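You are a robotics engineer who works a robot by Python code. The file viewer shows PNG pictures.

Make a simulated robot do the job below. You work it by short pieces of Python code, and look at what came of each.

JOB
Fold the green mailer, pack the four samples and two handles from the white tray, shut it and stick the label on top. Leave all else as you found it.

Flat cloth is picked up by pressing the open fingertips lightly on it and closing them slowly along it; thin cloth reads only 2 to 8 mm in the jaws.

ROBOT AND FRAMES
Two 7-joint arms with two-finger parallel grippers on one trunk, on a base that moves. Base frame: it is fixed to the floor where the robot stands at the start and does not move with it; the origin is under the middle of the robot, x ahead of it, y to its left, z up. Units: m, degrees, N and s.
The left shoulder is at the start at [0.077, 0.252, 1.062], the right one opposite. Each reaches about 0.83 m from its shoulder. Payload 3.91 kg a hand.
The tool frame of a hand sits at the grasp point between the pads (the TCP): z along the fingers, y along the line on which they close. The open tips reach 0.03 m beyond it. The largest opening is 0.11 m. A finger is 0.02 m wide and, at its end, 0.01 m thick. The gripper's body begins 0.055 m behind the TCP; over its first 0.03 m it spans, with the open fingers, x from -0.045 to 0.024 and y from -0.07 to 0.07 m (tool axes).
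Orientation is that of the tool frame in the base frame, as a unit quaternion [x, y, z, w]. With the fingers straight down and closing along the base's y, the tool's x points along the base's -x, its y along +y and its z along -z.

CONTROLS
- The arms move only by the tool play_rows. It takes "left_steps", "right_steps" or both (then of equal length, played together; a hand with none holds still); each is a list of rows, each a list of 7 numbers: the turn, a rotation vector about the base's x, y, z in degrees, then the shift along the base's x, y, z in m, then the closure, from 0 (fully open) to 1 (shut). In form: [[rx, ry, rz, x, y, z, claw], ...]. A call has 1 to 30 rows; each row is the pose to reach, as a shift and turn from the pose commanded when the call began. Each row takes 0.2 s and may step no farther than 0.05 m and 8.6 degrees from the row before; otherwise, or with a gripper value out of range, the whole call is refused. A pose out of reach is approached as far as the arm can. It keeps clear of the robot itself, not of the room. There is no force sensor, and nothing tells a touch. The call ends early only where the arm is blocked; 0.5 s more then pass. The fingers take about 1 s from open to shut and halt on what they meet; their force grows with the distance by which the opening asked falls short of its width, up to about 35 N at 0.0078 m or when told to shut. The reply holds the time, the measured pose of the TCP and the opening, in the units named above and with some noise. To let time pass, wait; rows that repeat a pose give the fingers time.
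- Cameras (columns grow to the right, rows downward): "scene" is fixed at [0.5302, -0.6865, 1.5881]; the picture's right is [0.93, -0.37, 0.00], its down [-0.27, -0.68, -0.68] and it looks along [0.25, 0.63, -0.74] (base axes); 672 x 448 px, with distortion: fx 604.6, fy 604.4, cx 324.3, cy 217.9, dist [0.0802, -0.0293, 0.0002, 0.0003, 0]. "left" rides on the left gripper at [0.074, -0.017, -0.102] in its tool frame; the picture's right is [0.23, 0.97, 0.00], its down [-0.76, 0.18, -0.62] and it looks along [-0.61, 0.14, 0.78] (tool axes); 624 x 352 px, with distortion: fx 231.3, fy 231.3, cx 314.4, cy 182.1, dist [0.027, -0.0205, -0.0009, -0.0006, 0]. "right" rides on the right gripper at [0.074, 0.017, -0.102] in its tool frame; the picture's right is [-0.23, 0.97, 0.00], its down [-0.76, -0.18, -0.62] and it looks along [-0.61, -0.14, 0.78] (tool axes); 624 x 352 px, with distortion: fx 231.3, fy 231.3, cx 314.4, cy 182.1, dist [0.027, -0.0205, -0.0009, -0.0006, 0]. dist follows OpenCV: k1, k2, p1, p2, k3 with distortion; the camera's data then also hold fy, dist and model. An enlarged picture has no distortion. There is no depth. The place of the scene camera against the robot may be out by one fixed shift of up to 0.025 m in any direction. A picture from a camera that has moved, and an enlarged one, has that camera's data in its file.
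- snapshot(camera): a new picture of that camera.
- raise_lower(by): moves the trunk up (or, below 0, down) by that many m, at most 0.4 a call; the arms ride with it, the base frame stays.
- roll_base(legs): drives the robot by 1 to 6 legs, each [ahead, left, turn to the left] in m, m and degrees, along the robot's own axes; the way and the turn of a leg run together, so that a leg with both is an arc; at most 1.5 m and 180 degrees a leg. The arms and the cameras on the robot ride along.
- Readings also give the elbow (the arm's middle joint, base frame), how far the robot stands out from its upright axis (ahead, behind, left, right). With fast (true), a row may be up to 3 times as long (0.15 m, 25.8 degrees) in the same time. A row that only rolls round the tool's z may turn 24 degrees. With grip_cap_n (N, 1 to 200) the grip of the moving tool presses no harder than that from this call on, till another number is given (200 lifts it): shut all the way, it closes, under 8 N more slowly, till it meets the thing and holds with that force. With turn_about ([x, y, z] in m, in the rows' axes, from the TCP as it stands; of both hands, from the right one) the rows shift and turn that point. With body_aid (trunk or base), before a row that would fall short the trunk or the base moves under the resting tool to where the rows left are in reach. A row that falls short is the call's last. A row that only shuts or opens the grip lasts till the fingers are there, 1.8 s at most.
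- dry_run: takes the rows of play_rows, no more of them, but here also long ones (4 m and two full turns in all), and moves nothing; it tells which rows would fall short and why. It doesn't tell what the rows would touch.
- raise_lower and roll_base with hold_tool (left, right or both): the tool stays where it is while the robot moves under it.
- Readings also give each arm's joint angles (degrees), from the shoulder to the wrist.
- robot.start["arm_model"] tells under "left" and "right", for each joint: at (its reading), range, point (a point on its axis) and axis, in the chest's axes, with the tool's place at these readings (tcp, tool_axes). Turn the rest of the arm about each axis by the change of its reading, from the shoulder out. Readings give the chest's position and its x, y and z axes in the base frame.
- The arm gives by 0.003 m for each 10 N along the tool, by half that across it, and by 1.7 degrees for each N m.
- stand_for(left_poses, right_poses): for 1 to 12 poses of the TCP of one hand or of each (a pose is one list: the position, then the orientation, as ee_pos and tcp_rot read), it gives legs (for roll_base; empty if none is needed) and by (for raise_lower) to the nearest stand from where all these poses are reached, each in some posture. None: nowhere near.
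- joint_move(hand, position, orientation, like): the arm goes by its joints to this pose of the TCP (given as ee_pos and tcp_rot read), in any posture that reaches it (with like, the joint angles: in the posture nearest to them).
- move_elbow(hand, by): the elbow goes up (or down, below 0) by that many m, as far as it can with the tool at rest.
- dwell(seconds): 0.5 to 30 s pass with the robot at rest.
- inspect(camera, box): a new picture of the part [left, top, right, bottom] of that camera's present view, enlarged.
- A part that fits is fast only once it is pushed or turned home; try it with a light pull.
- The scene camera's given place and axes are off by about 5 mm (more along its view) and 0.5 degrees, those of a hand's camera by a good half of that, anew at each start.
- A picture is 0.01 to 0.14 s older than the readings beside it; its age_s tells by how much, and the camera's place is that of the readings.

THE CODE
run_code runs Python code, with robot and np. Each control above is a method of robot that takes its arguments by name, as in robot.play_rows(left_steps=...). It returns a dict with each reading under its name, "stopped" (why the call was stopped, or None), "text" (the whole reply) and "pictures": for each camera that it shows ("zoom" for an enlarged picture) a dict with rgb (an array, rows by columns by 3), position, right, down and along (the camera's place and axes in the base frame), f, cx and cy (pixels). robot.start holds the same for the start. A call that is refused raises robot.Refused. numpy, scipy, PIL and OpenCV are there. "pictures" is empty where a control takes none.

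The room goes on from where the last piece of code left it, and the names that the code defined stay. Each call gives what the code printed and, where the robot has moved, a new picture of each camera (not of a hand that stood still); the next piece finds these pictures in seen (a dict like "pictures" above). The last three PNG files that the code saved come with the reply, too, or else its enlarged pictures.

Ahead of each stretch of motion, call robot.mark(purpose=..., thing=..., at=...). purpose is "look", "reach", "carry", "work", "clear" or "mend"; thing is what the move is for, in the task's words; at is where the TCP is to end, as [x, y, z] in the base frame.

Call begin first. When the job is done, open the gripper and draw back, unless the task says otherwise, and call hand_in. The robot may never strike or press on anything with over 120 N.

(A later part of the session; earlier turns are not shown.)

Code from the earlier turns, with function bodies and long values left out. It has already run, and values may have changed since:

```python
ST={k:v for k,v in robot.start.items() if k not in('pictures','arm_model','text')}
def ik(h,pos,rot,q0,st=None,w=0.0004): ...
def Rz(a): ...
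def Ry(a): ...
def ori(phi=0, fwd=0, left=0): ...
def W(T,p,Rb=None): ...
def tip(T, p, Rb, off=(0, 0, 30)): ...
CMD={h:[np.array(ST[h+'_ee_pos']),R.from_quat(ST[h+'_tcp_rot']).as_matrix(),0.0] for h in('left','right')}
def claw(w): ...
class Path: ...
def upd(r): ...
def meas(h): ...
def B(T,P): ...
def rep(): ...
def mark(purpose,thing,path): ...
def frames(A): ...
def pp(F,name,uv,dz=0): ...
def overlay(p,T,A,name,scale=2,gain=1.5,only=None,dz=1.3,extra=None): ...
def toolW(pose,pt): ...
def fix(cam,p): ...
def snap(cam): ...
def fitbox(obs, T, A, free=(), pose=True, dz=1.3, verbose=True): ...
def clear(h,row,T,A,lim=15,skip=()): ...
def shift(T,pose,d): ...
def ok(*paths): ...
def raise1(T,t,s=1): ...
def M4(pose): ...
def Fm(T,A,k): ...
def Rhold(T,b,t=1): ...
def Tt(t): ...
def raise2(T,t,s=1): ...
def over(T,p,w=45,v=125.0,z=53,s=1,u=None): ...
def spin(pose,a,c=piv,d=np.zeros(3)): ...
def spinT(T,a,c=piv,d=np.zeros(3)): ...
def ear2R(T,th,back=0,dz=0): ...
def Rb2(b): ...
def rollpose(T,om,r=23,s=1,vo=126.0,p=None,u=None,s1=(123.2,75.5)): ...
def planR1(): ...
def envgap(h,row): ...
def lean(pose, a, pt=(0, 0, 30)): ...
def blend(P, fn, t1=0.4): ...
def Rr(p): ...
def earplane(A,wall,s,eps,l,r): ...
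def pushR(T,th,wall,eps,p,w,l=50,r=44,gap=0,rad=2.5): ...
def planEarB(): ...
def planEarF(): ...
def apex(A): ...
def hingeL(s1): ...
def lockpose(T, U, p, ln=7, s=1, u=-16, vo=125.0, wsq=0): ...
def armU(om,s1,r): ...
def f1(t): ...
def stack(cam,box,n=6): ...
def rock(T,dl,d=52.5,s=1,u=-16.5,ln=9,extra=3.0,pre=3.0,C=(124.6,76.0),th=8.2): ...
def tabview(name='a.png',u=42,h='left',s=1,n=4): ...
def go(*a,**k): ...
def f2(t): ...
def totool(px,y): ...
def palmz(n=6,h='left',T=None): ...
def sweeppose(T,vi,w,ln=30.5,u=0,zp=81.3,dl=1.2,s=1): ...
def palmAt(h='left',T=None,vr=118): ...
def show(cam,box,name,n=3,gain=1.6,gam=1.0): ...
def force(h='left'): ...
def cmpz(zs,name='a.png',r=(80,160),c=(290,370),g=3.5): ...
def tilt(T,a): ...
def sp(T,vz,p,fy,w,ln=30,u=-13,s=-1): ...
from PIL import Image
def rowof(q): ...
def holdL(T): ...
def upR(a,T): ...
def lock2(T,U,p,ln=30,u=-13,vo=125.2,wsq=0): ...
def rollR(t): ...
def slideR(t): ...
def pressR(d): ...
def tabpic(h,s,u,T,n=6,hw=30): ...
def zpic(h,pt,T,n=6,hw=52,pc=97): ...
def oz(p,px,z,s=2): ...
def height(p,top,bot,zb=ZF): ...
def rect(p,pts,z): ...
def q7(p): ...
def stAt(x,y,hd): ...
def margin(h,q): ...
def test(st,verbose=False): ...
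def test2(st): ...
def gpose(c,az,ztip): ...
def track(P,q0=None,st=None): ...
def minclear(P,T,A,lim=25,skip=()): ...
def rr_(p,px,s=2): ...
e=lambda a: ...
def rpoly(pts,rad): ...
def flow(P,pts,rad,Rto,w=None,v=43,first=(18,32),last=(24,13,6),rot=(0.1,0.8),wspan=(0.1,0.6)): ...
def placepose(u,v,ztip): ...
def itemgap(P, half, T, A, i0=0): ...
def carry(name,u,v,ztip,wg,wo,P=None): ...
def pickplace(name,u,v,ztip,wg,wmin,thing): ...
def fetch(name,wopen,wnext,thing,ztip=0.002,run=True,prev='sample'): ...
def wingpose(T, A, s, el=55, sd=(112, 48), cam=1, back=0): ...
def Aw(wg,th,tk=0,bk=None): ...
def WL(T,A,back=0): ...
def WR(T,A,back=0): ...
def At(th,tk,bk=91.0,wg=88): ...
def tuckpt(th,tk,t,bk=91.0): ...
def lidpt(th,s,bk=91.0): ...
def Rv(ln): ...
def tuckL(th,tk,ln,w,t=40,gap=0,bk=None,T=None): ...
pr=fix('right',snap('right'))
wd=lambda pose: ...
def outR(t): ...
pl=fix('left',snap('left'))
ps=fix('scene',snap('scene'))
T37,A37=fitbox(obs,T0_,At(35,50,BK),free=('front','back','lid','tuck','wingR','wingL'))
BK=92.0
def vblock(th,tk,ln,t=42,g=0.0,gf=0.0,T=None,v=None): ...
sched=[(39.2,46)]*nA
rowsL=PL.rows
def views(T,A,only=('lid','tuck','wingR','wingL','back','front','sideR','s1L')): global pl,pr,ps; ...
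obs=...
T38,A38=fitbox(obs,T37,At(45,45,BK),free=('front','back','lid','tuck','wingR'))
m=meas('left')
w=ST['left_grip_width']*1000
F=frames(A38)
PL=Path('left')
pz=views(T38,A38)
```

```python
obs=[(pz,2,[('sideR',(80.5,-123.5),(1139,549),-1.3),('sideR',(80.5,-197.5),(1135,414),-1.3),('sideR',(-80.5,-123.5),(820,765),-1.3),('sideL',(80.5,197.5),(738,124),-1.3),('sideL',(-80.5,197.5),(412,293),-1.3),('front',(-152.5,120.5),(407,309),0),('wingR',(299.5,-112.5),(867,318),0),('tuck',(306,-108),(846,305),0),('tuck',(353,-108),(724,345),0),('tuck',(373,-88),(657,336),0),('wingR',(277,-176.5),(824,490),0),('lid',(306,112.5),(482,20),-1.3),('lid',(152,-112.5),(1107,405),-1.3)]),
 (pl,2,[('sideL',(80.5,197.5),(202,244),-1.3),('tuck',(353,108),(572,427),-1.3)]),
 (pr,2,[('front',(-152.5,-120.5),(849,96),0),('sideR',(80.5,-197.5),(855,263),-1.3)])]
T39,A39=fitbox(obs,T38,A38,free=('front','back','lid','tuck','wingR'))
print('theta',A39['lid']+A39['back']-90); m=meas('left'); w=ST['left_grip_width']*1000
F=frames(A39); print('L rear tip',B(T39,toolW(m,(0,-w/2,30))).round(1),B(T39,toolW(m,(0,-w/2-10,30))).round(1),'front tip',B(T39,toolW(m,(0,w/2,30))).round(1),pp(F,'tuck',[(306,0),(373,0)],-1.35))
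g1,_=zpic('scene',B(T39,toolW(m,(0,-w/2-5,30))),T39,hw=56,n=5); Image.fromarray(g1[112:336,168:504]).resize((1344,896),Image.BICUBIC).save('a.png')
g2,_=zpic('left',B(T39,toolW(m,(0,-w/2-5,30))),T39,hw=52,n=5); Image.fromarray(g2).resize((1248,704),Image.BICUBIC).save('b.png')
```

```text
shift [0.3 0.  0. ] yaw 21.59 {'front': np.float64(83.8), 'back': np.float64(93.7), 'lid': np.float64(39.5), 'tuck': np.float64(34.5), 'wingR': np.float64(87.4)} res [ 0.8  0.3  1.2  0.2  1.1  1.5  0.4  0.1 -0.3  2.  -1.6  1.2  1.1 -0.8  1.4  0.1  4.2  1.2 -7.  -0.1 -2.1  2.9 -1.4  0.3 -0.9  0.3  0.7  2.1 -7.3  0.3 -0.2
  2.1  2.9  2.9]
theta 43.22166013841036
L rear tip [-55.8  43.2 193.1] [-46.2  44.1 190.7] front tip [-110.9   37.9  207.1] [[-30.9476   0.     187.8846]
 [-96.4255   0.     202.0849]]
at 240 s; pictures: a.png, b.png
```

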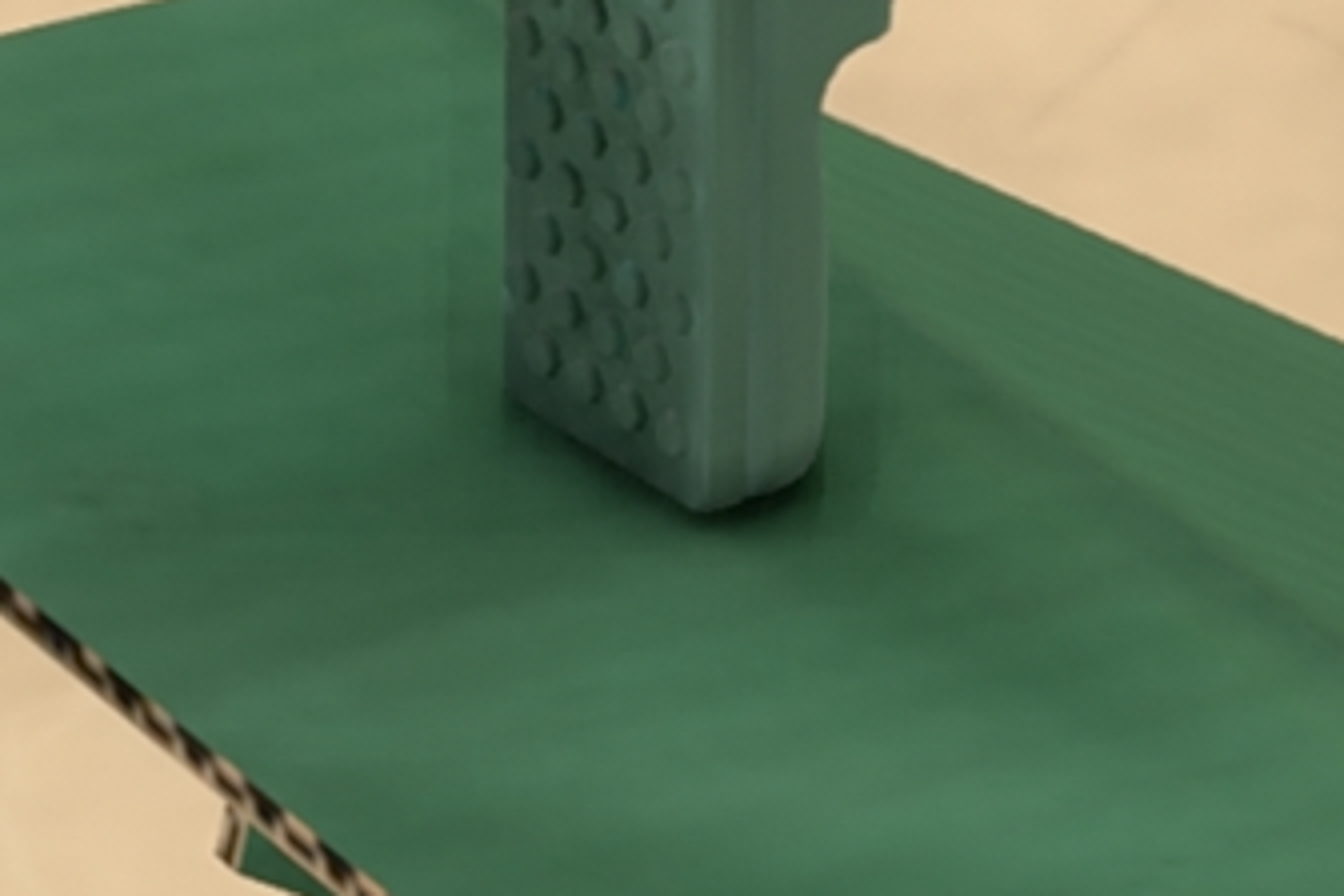

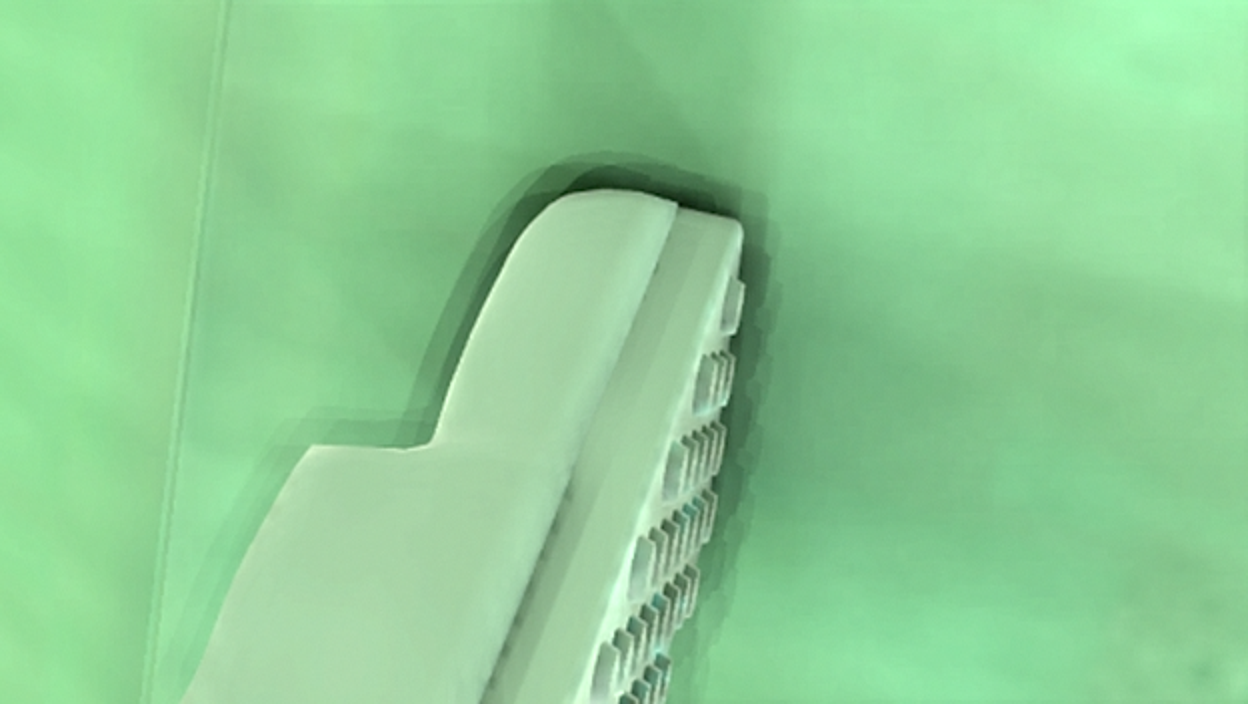

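```python
PL=Path('left'); PL.to(shift(T38,CMD['left'][:2],[0,0,12]),n=2)
mark('mend','tuck flap of the green mailer',PL)
r=go(PL)
pz=views(T39,A39)
```

```text
2 rows: left hand would fall short: row 1, 2 (row 1: the arm would meet the robot's body; short by 0.003 m and 0.0 degrees; the last pose is in reach with the trunk moved by 0.05 m; with body_aid the robot looks for a place from which the rows are in reach)
Traceback (most recent call last):
  File "code203", line 4, in <module>
    r=go(PL)
  File "code105", line 7, in go
    r=_go(*a,**k); ex=[l for l in r['text'].split('\n') if l.split(':')[0] not in r]
  File "code52", line 12, in go
    if check and not ok(*paths): raise RuntimeError('not in reach; nothing moved')
                                 ^^^^^^^^^^^^^^^^^^^^^^^^^^^^^^^^^^^^^^^^^^^^^^^^^
RuntimeError: not in reach; nothing moved
at 240 s; pictures: scene
```

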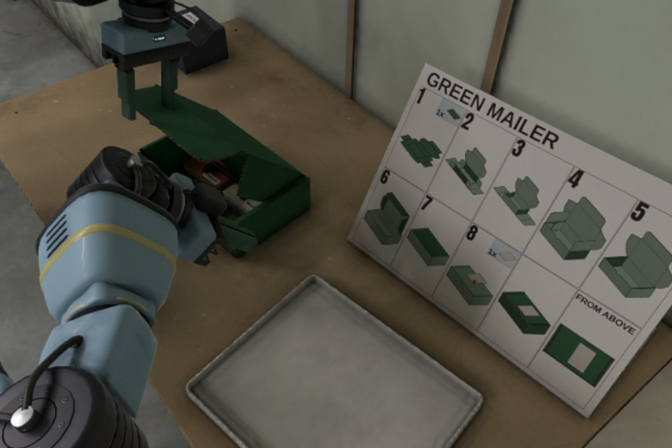

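```python
T37=T39; A36=A39; BK=93.0; VT=40; TB=T39
def labelhold(c,az,yaw,pitch,cam=1):
    # c: the label's front edge centre; fingers come in turned by yaw from the label's axis
    Rl=Rz(az)@Ry(pitch); z=Rl@Rz(yaw)@[1,0,0]; x=Rl@Rz(yaw)@[0,cam,0]; Rm=np.c_[x,np.cross(z,x),z]
    return np.array(c)+Rl@[0.02,0,0]-Rm@[0,0,0.03],Rm
for c in [(0.041,0.009,16.2),(0.06,0.0,6),(0.07,-0.03,6),(0.09,-0.05,10),(0.08,-0.07,16)]:
    st=stAt(*c); out=[]; q=np.array(ST['left_joint angles'])
    for nm,g in [('v1',vblock(44,40,-10,g=3)),('v2',vblock(45,80,-4,g=2)),('v3',vblock(47,108,10)),('v4',vblock(70,104,32))]:
        q,e_,a=ik('left',g[0],g[1],q,st); out.append((nm,round(e_*1000+a),round(q[1]),round(q[3])))
    for yaw in (0,-35):
        q=np.array([110,58,-94,104,-11,-47,10.])
        for nm,g in [('pick',labelhold([0.6205,0.5055,0.915],16,yaw,6)),('place',labelhold(W(T39,[-57,0,100]),21.6,yaw,15))]:
            q,e_,a=ik('left',g[0],g[1],q,st); out.append((nm+str(yaw),round(e_*1000+a),round(q[1]),round(q[3]),round(q[5])))
    q,e_,a=ik('right',*tip(T39,[45,0,76],ori(-120,15,0)),np.array(ST['right_joint angles']),st); out.append(('Rpress',round(e_*1000+a),round(q[1]),round(q[3])))
    print(c,out)
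```

```text
(0.041, 0.009, 16.2) [('v1', 0, -15, 33), ('v2', 0, -11, 44), ('v3', 0, -4, 63), ('v4', 0, 0, 91), ('pick0', 0, 57, 104, -46), ('place0', 0, -12, 95, -102), ('pick-35', 0, 61, 85, 13), ('place-35', 0, 13, 113, -68), ('Rpress', 0, 21, 77)]
(0.06, 0.0, 6) [('v1', 0, 11, 67), ('v2', 0, 12, 72), ('v3', 0, 15, 85), ('v4', 0, 15, 107), ('pick0', 0, 78, 115, -49), ('place0', 0, -3, 110, -107), ('pick-35', 0, 83, 95, -20), ('place-35', 38, 30, 127, 77), ('Rpress', 0, 4, 64)]
(0.07, -0.03, 6) [('v1', 0, 16, 73), ('v2', 0, 18, 78), ('v3', 0, 20, 90), ('v4', 0, 20, 113), ('pick0', 0, 82, 114, -44), ('place0', 0, 1, 116, -107), ('pick-35', 0, 84, 91, -24), ('place-35', 37, 36, 131, 75), ('Rpress', 0, -1, 61)]
(0.09, -0.05, 10) [('v1', 0, 15, 75), ('v2', 0, 17, 80), ('v3', 0, 19, 92), ('v4', 0, 20, 115), ('pick0', 0, 79, 112, -40), ('place0', 0, -7, 118, -98), ('pick-35', 0, 80, 88, 24), ('place-35', 0, 31, 133, -74), ('Rpress', 0, 4, 69)]
(0.08, -0.07, 16) [('v1', 0, 6, 63), ('v2', 0, 8, 69), ('v3', 0, 12, 83), ('v4', 0, 15, 108), ('pick0', 0, 68, 102, -35), ('place0', 0, -5, 114, -97), ('pick-35', 0, 67, 77, 27), ('place-35', 0, 29, 127, -66), ('Rpress', 0, 9, 72)]
at 240 s; pictures: none, as the robot has not moved
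```

```python
b0=np.array([0.0409,0.0087,0]); mR=meas('right')
for t in (0.25,0.5,0.75,1):
    Rm=Rz(-10*t); pose=(b0+Rm@(mR[0]-b0)+0.02*t*np.array([np.cos(.2),np.sin(.2),0]),Rm@mR[1],1.0)
    print(clear('right',pose,T39,A39,lim=50),envgap('right',pose))
mark('mend','tuck flap of the green mailer',meas('left')[0])
r=robot.roll_base(legs=[[0.02,0.0,-10]],hold_tool='left'); upd(r); print(r['stopped'],r['robot x, y, heading'],r['left_joint angles'])
print('L moved by',(T39[:3,:3].T@(meas('left')[0]-CMD['left'][0])*1000).round(1))
for h in('left','right'): CMD[h][0],CMD[h][1]=meas(h)
pz=views(T39,A39)
```

```text
{} {'tray': 78, 'card': 191, 'table': np.float64(105.8)}
{} {'tray': 72, 'card': 202, 'table': np.float64(105.8)}
{} {'tray': 71, 'card': 216, 'table': np.float64(105.8)}
{} {'tray': 72, 'card': 230, 'table': np.float64(105.8)}
None [0.0591, 0.0078, 6.5] [143.5, 11.3, -91.1, 71.6, -56.6, 101.0, -4.9]
L moved by [-0.5 -1.8  1.2]
at 242 s; pictures: scene, right, l.png, r.png, s.png
```

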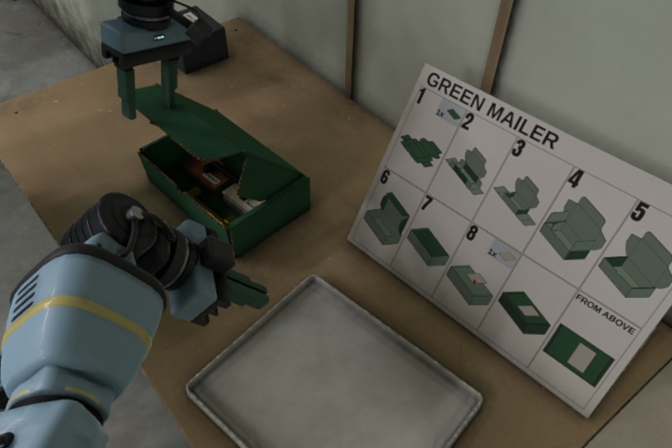

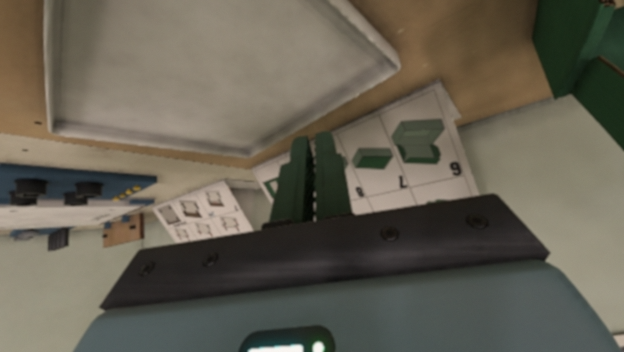

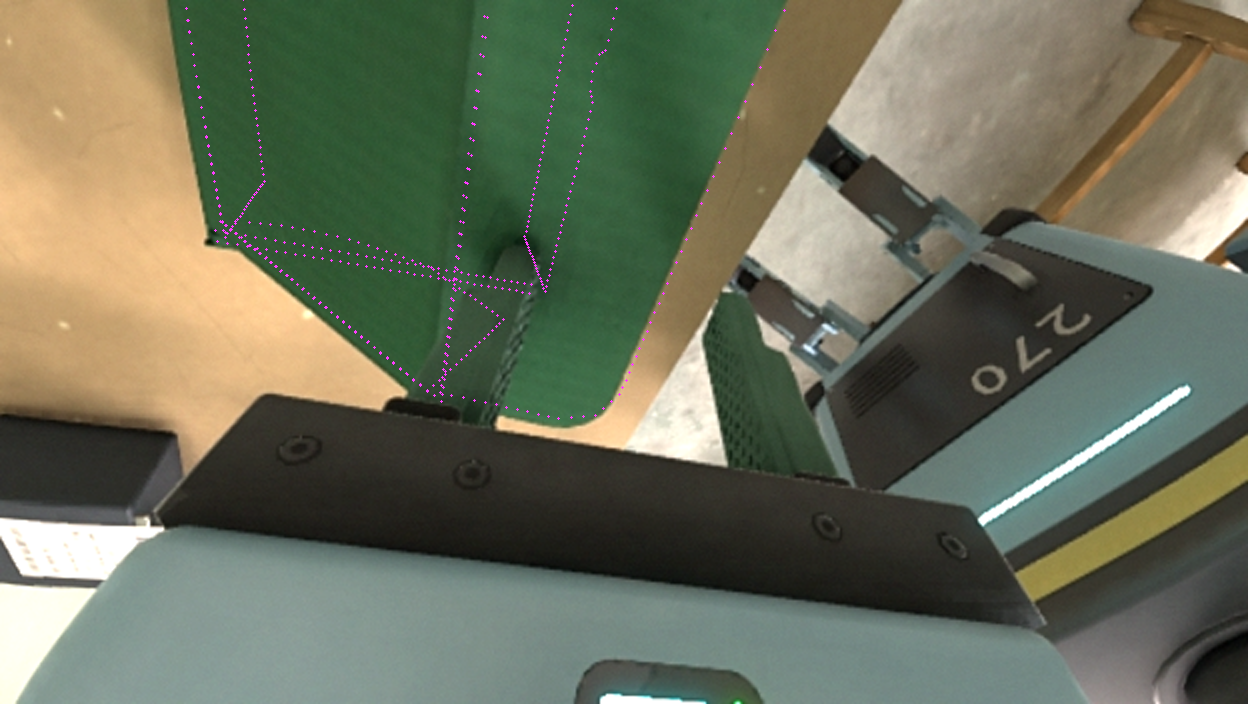

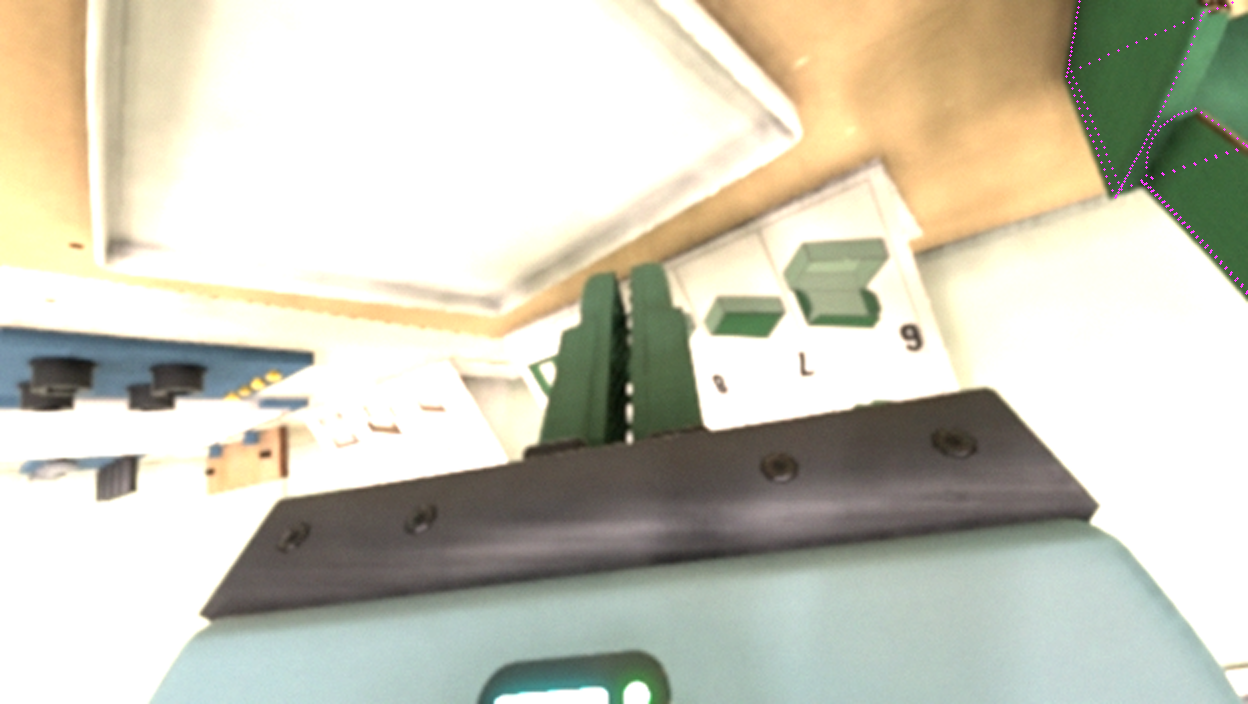

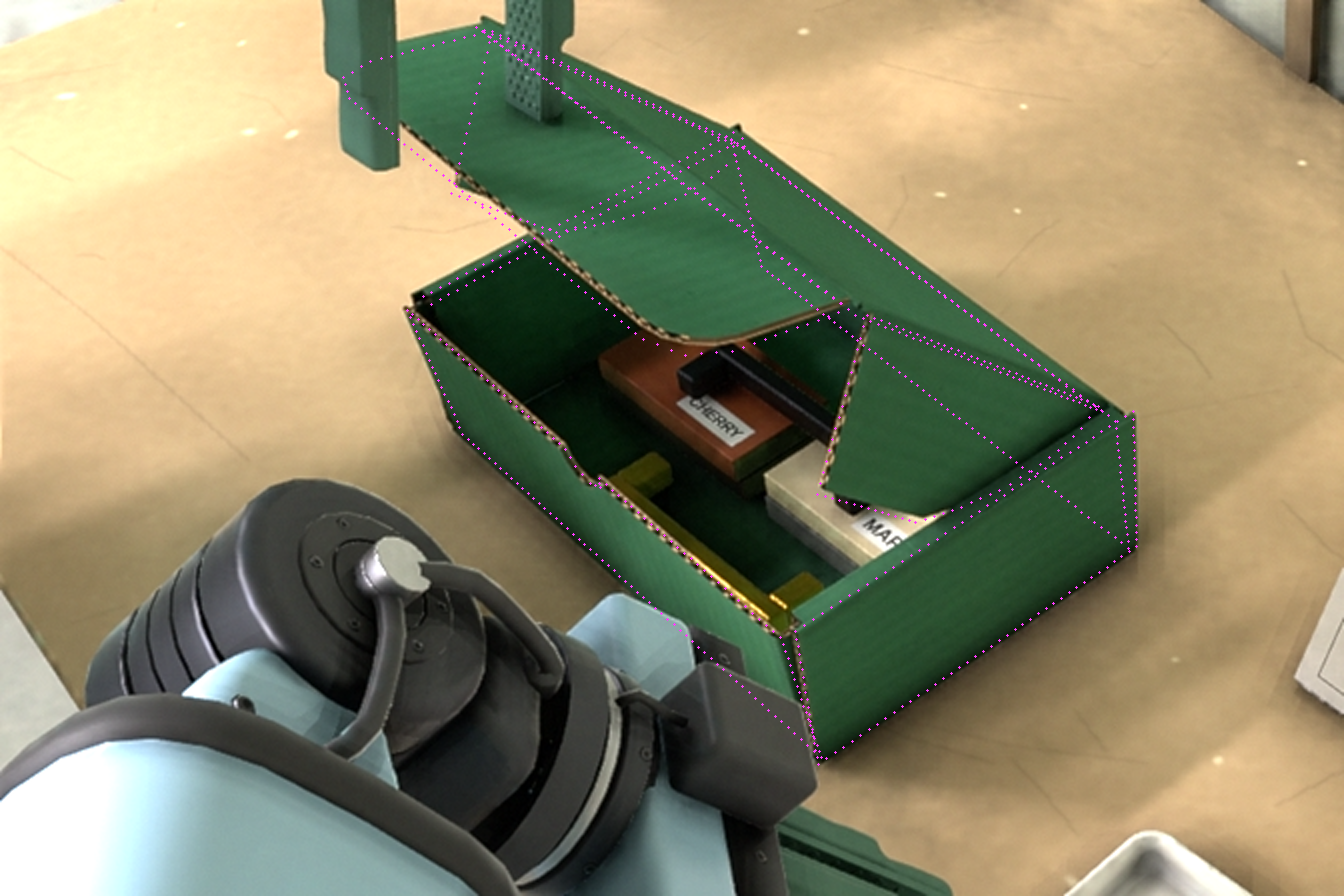

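```python
m0=(CMD['left'][0].copy(),CMD['left'][1].copy()); w0=110*(1-CMD['left'][2]); rt=B(T39,toolW(m0,(0,-w0/2,30))); print(rt,w0)
PL=Path('left')
def rearat(P,ln,w): return (*tip(T39,P,Rv(ln),(0,-w/2,30)),claw(w))
def frontat(P,ln,w): return (*tip(T39,P,Rv(ln),(0,w/2,30)),claw(w))
r1=rt+[0,0,-7.0]
PL.to(rearat(r1,-21,w0)[:2],n=2)
for ln,w in((-21,44),(-20,28),(-12.5,28),(-5,28)): PL.add(*rearat(r1,ln,w))
f1_=B(T39,toolW(PL.cur,(0,14,30))); print('front',f1_)
f2_=f1_+[-2,0,-8]
PL.add(*frontat((f1_+f2_)/2,3,28)); PL.add(*frontat(f2_,11,28)); PL.add(*frontat(f2_,11,45)); PL.add(*frontat(f2_,7,60))
for rr in PL.rows:
    w=110*(1-rr[2]); print(B(T39,toolW(rr,(0,w/2,30))).round(1),B(T39,toolW(rr,(0,-w/2,30))).round(1),round(w))
for th,tk in((45,39),(47,40),(48,40)): print(th,tk,pp(frames(At(th,tk,93.5)),'tuck',[(306,0),(306+46,0),(373,0)],-1.35).round(1).tolist())
print(ok(PL))
```

```text
[-56.2286  42.234  194.7958] 56.56501134679321
front [-84.122   42.234  190.2361]
[-110.1   39.6  208.2] [-56.2  42.2 191.2] 57
[-109.    42.2  208.1] [-56.2  42.2 187.8] 57
[-97.3  42.2 203.6] [-56.2  42.2 187.8] 44
[-82.5  42.2 197.4] [-56.2  42.2 187.8] 28
[-83.6  42.2 193.9] [-56.2  42.2 187.8] 28
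[-84.1  42.2 190.2] [-56.2  42.2 187.8] 28
[-85.1  42.2 186.2] [-57.2  42.2 187.7] 28
[-86.1  42.2 182.2] [-58.6  42.2 187.6] 28
[-86.1  42.2 182.2] [-41.9  42.2 190.8] 45
[-86.1  42.2 182.2] [-26.6  42.2 189.5] 60
45 39 [[-34.2, 0.0, 184.6], [-80.0, 0.0, 189.4], [-100.8, 0.0, 191.6]]
47 40 [[-38.0, 0.0, 180.7], [-84.0, 0.0, 183.1], [-104.9, 0.0, 184.2]]
48 40 [[-39.9, 0.0, 178.8], [-85.8, 0.0, 180.4], [-106.8, 0.0, 181.1]]
True
at 242 s; pictures: scene
```

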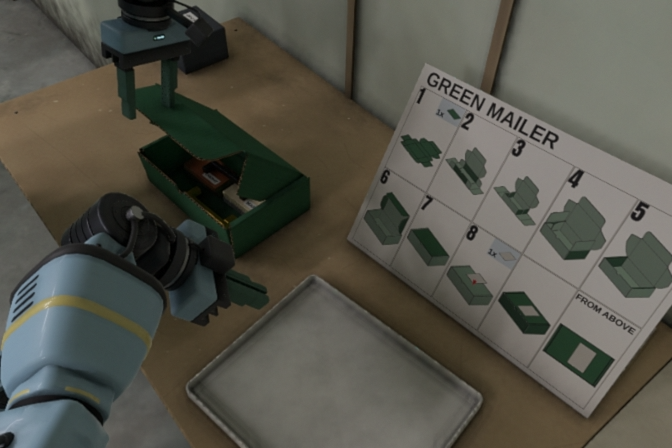

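```python
mark('mend','tuck flap of the green mailer',PL)
r=go(PL)
pz=views(T39,At(47.3,40,93.5))
```

```text
left tcp(box) [-59.6  45.3 215.7] dev mm [0.4 3.1 0. ] deg [-0.06  0.16 -0.02] w 59.7 q [148.  13. -95.  84. -72.  93.  -5.]
right tcp(box) [-160.1 -267.6  134.8] dev mm [ 0.1  0.1 -0.2] deg [0. 0. 0.] w 3.4 q [ 150.   64. -113.  132.   59.  -78.   87.]
at 244 s; pictures: scene, left, l.png, r.png, s.png
```

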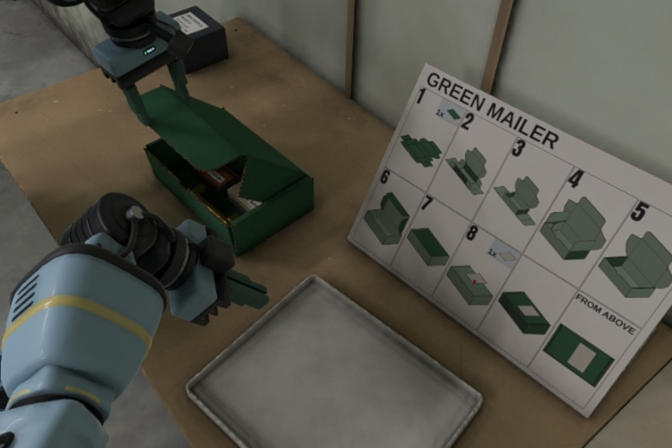

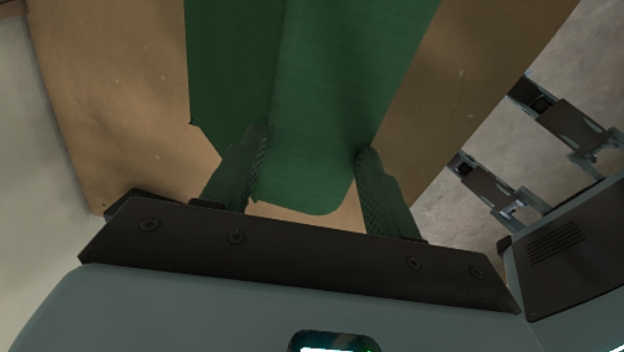

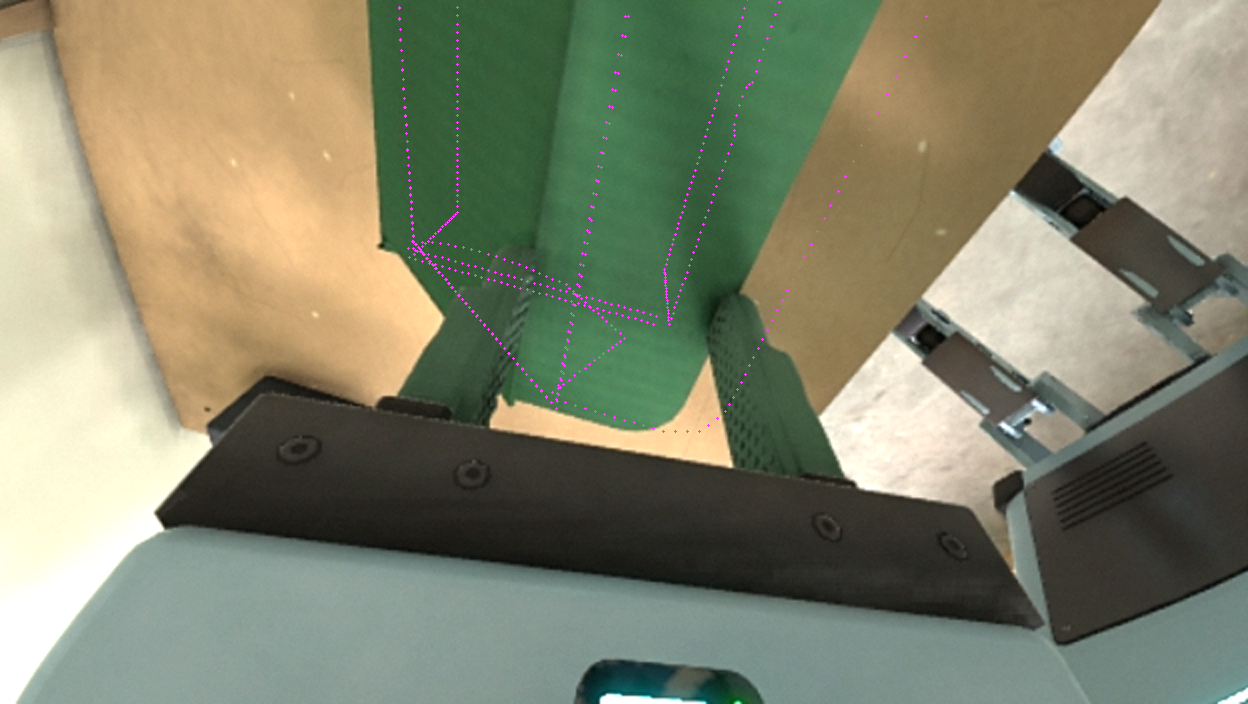

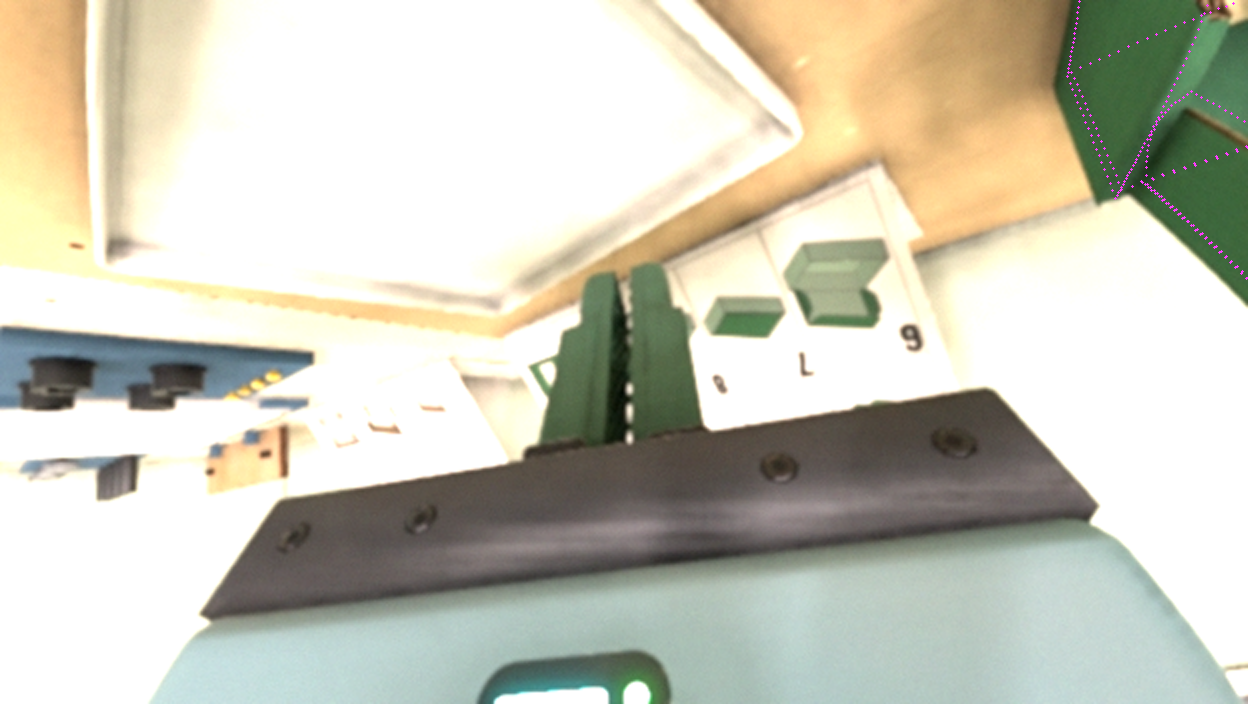

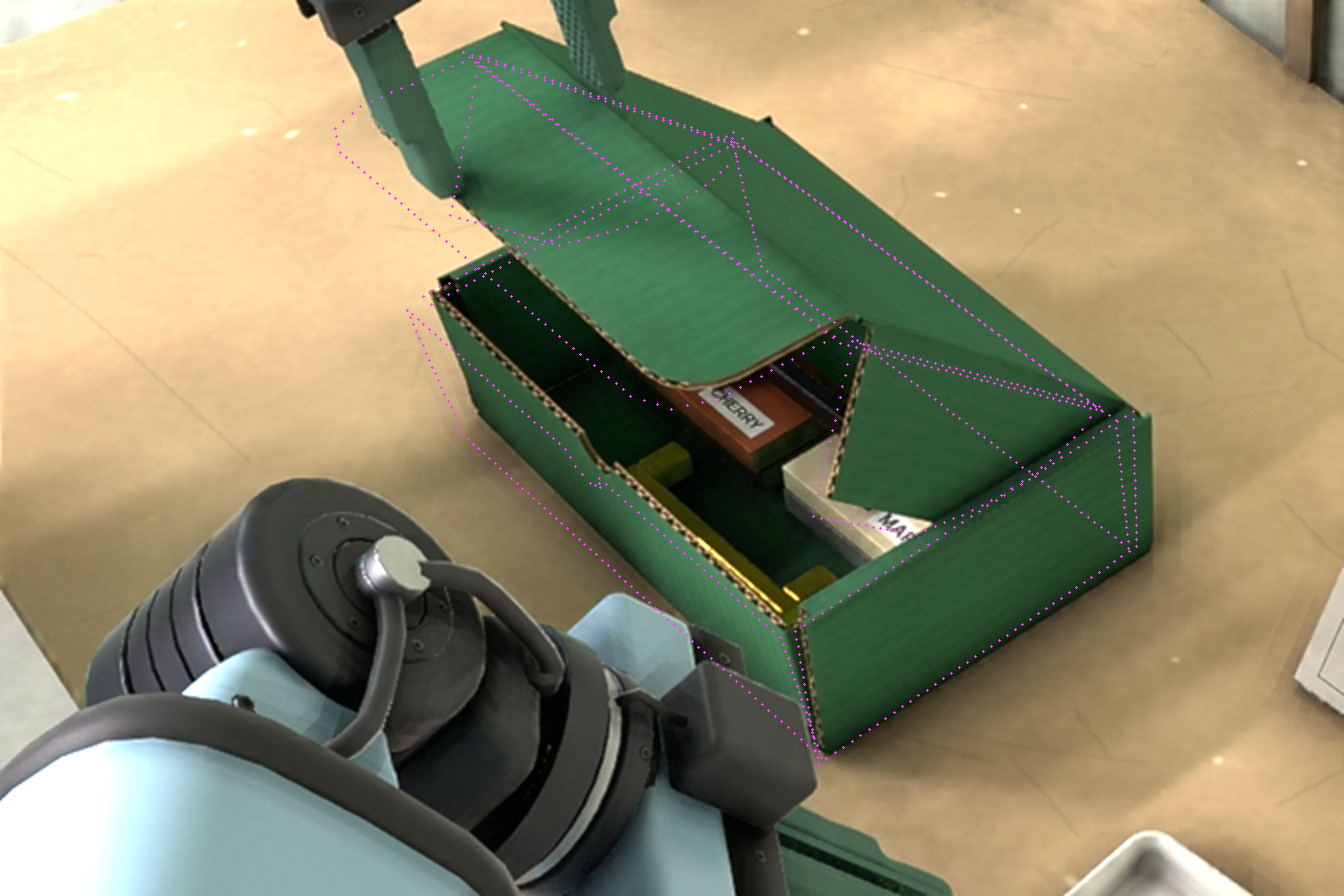

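```python
obs=[(pz,2,[('sideR',(80.5,-123.5),(1154,548),-1.3),('sideR',(80.5,-197.5),(1150,415),-1.3),('sideR',(-80.5,-123.5),(826,754),-1.3),('sideL',(80.5,197.5),(770,117),-1.3),('sideL',(-80.5,197.5),(439,277),-1.3),('front',(-152.5,120.5),(433,293),0),('front',(-152.5,-120.5),(798,624),0),('wingR',(299.5,-112.5),(869,330),0),('tuck',(306,-108),(848,317),0),('tuck',(353,-108),(730,382),0),('tuck',(373,-88),(663,382),0),('wingR',(277,-176.5),(830,496),0),('lid',(152,-112.5),(1123,407),-1.3)]),
 (pl,2,[('sideL',(80.5,197.5),(378,246),-1.3),('tuck',(353,108),(637,430),-1.3),('tuck',(306,108),(516,401),-1.3)])]
T40,A40=fitbox(obs,T39,At(46,45,93.5),free=('front','back','lid','tuck','wingR'))
def state(T,A):
    m=meas('left'); w=ST['left_grip_width']*1000; F=frames(A)
    f_=B(T,toolW(m,(0,w/2,30))); r_=B(T,toolW(m,(0,-w/2,30)))
    Fi=np.linalg.inv(F['tuck']); Li=np.linalg.inv(F['lid'])
    a=Fi@np.r_[f_,1]; b=Li@np.r_[r_,1]
    print('theta',round(A['lid']+A['back']-90,1),'tuck',round(A['tuck'],1),'front tip',f_.round(1),'t',round(a[0]-306,1),'gap',round(0.15-a[2],1),'| rear tip',r_.round(1),"s'",round(306-b[0],1),'gap',round(0.15-b[2],1))
    print('apex,tip',pp(F,'tuck',[(306,0),(373,0)],-1.35).round(1).tolist(),'rim',pp(F,'front',(-152.5,0),1.35).round(1).tolist())
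state(T40,A40); TB=T40
```

```text
shift [ 8.8 -1.1  0. ] yaw 19.89 {'front': np.float64(86.4), 'back': np.float64(93.9), 'lid': np.float64(41.9), 'tuck': np.float64(46.3), 'wingR': np.float64(88.2)} res [ 0.9 -0.1  1.8 -1.2  2.4  2.3 -1.3 -0.7 -1.   2.1  1.5 -0.9 -1.8  0.1  1.7 -1.9  1.8 -0.8  2.7  1.  -7.   0.4 -2.   2.4 -0.9 -1.9  1.1  0.6 -4.1 -1.2  1.
 -0.8]
theta 45.8 tuck 46.3 front tip [-95.7  43.6 182.4] t 59.4 gap 1.3 | rear tip [-36.5  45.4 189.5] s' -5.5 gap 4.0
apex,tip [[-36.3, 0.0, 183.1], [-103.3, 0.0, 180.8]] rim [[-82.3, 0.0, 74.9]]
at 244 s; pictures: none, as the robot has not moved
```

```python
T37=T40; A36=A40; BK=93.8; VT=43
PL=Path('left')
def frontat(P,ln,w,T=None): return (*tip(T37 if T is None else T,P,Rv(ln),(0,w/2,30)),claw(w))
PL.add(*frontat([-87.5,42,182.8],5,60)); PL.add(*frontat([-79.5,42,183],3,60))
for th,tk,ln,g in((46,55,-4,7),(46,64,-6,3),(46,73,-5,1.5),(46.5,82,-2,0.8)):
    q=vblock(th,tk,ln,t=43,g=g); PL.add(*rowof(q))
for rr in PL.rows:
    w=110*(1-rr[2]); print(B(T40,toolW(rr,(0,w/2,30))).round(1),B(T40,toolW(rr,(0,-w/2,30))).round(1),round(w))
mark('work','fold the tuck flap of the green mailer',PL)
r=go(PL)
pz=views(T40,At(46.5,82,BK))
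```

```text
[-87.5  42.  182.8] [-27.7  42.  188. ] 60
[-79.5  42.  183. ] [-19.6  42.  186.1] 60
[-79.1  43.  174.4] [-12.7  43.  169.8] 67
[-77.5  43.  167.9] [ -9.   43.  160.7] 69
[-74.9  43.  161.7] [ -5.9  43.  155.6] 69
[-72.   43.  154.6] [ -4.9  43.  152.3] 67
left tcp(box) [-38.8  46.1 183.9] dev mm [-1.4  3.1  0.5] deg [-0.5   0.31 -0.09] w 67.4 q [141.  12. -95.  73. -69.  95. -16.]
right tcp(box) [-161.4 -271.3  135.1] dev mm [-0.5  0.2  0.1] deg [0. 0. 0.] w 3.4 q [ 150.   64. -113.  132.   59.  -78.   86.]
at 246 s; pictures: scene, left, l.png, r.png, s.png
```

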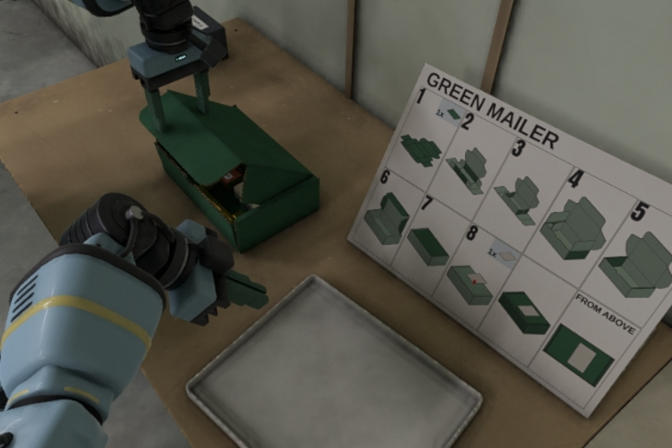

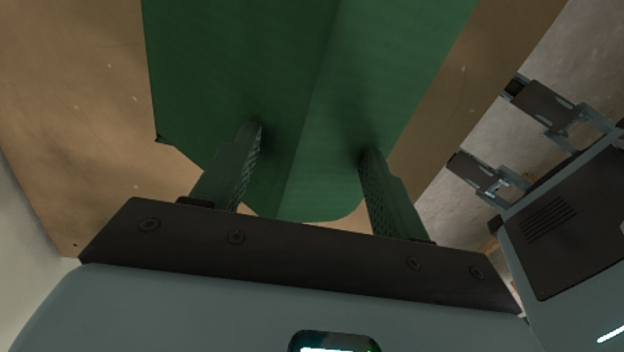

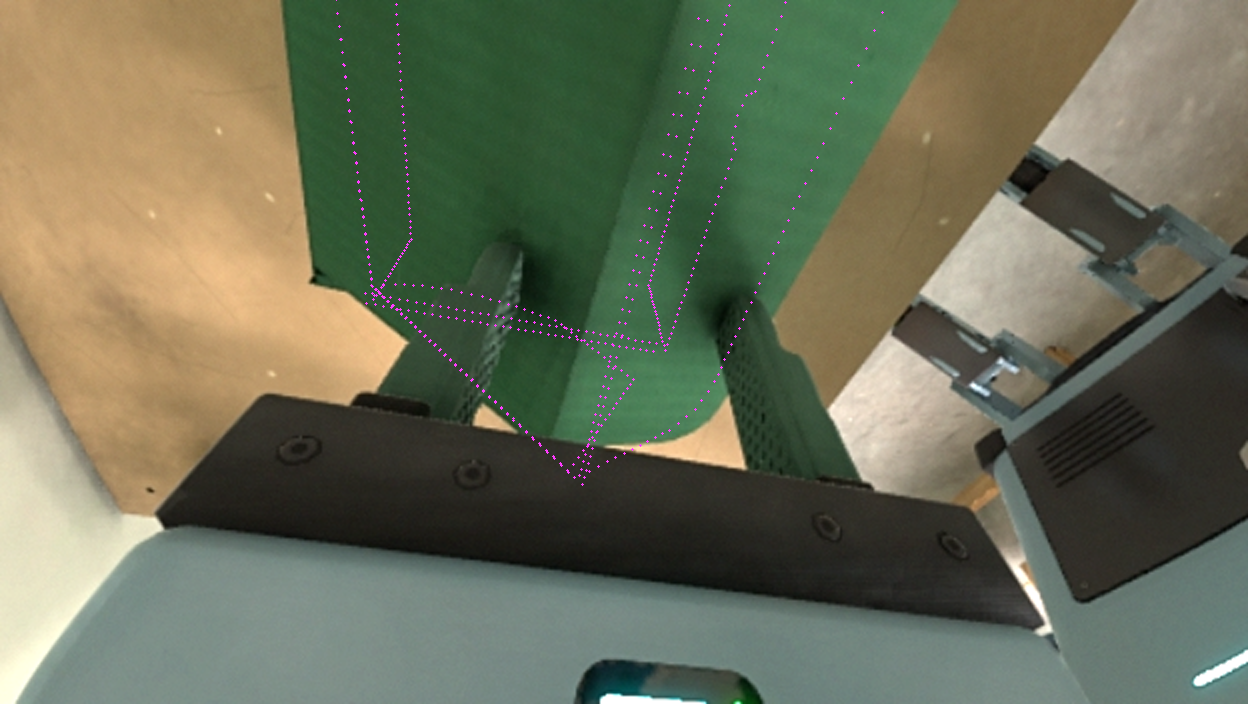

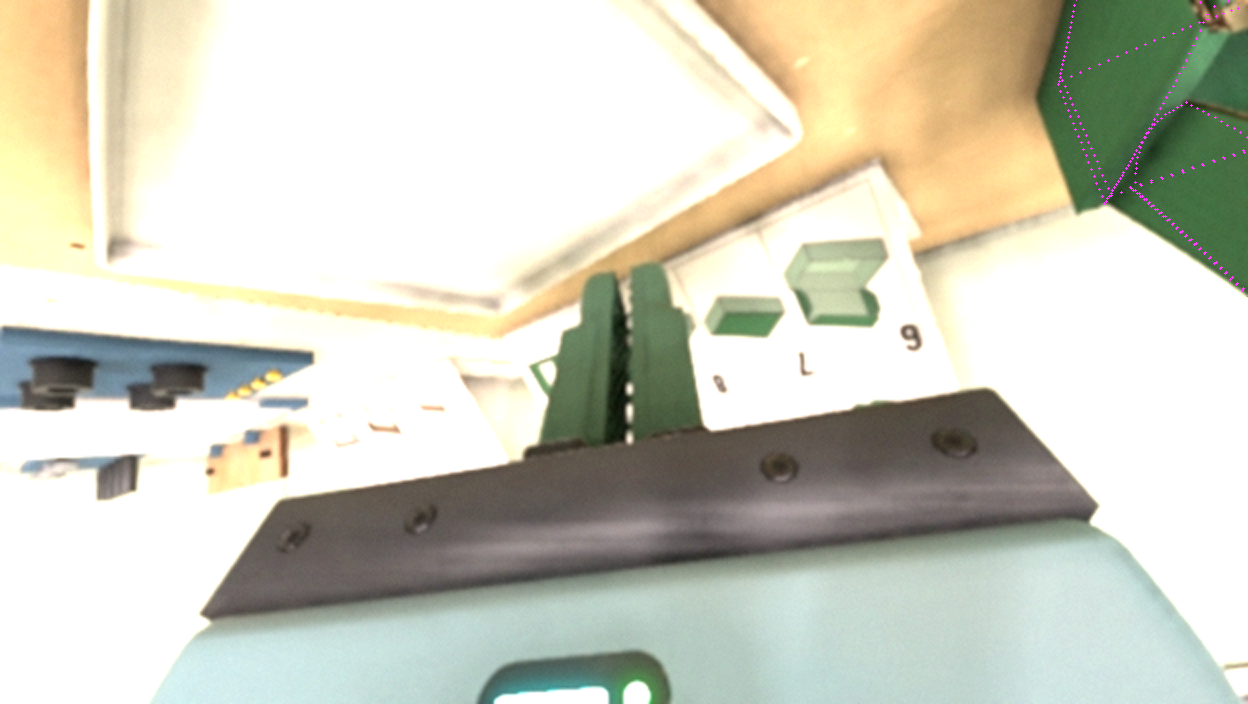

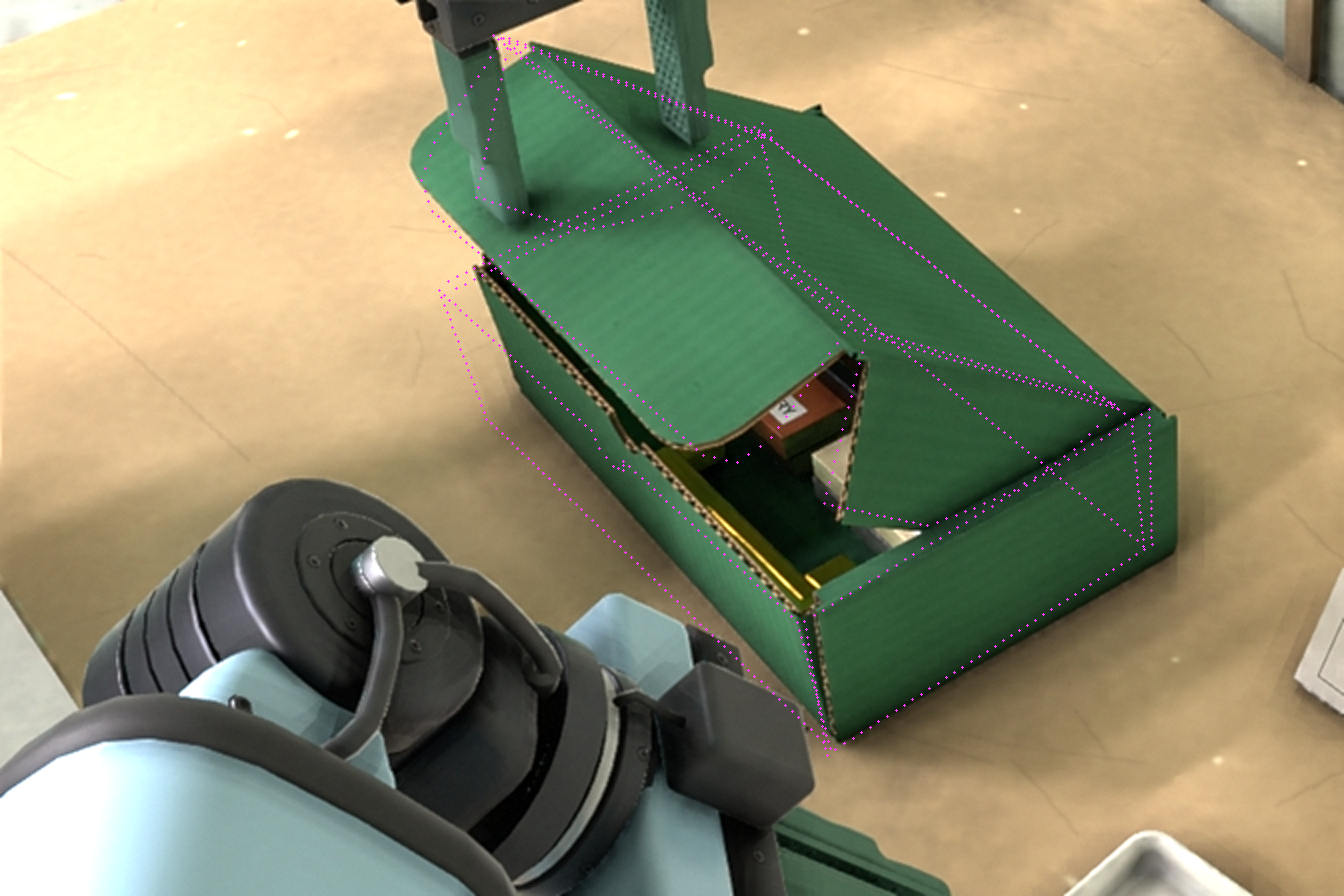

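```python
obs=[(pz,2,[('sideR',(80.5,-123.5),(1177,551),-1.3),('sideR',(80.5,-197.5),(1175,418),-1.3),('sideR',(-80.5,-123.5),(840,742),-1.3),('sideL',(80.5,197.5),(820,105),-1.3),('front',(-152.5,120.5),(477,268),0),('front',(-152.5,-120.5),(808,612),0),('wingR',(299.5,-112.5),(865,361),0),('tuck',(306,-108),(843,352),0),('tuck',(353,-108),(738,435),0),('tuck',(373,-88),(672,444),0),('wingR',(277,-176.5),(840,521),0),('lid',(152,-112.5),(1151,407),-1.3),('lid',(306,112.5),(531,43),-1.3)]),
 (pl,2,[('sideL',(80.5,197.5),(311,281),-1.3),('tuck',(353,108),(678,438),-1.3)])]
T41,A41=fitbox(obs,T40,At(52,62,93.5),free=('front','back','lid','tuck','wingR'))
state(T41,A41); TB=T41; print(T41[:3,3])
```

```text
shift [12.9 -3.6  0. ] yaw 16.64 {'front': np.float64(86.6), 'back': np.float64(93.2), 'lid': np.float64(48.8), 'tuck': np.float64(56.1), 'wingR': np.float64(89.2)} res [ 1.4  0.3  1.9 -0.8  0.9  3.2 -1.8  0.3  0.8  0.  -0.4  0.4  2.5 -0.9  2.8 -1.1  1.   2.5 -5.2  1.  -1.5  1.5 -1.1 -1.1 -2.2  0.4  0.4  1.3 -5.5  1.8]
theta 52.0 tuck 56.1 front tip [-89.2  44.6 155.3] t 44.9 gap -1.3 | rear tip [-21.9  48.2 152.6] s' 29.6 gap 0.7
apex,tip [[-46.9, 0.0, 170.4], [-110.6, 0.0, 149.6]] rim [[-82.1, 0.0, 74.9]]
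[0.6718 0.0777 0.8405]
at 246 s; pictures: none, as the robot has not moved
```

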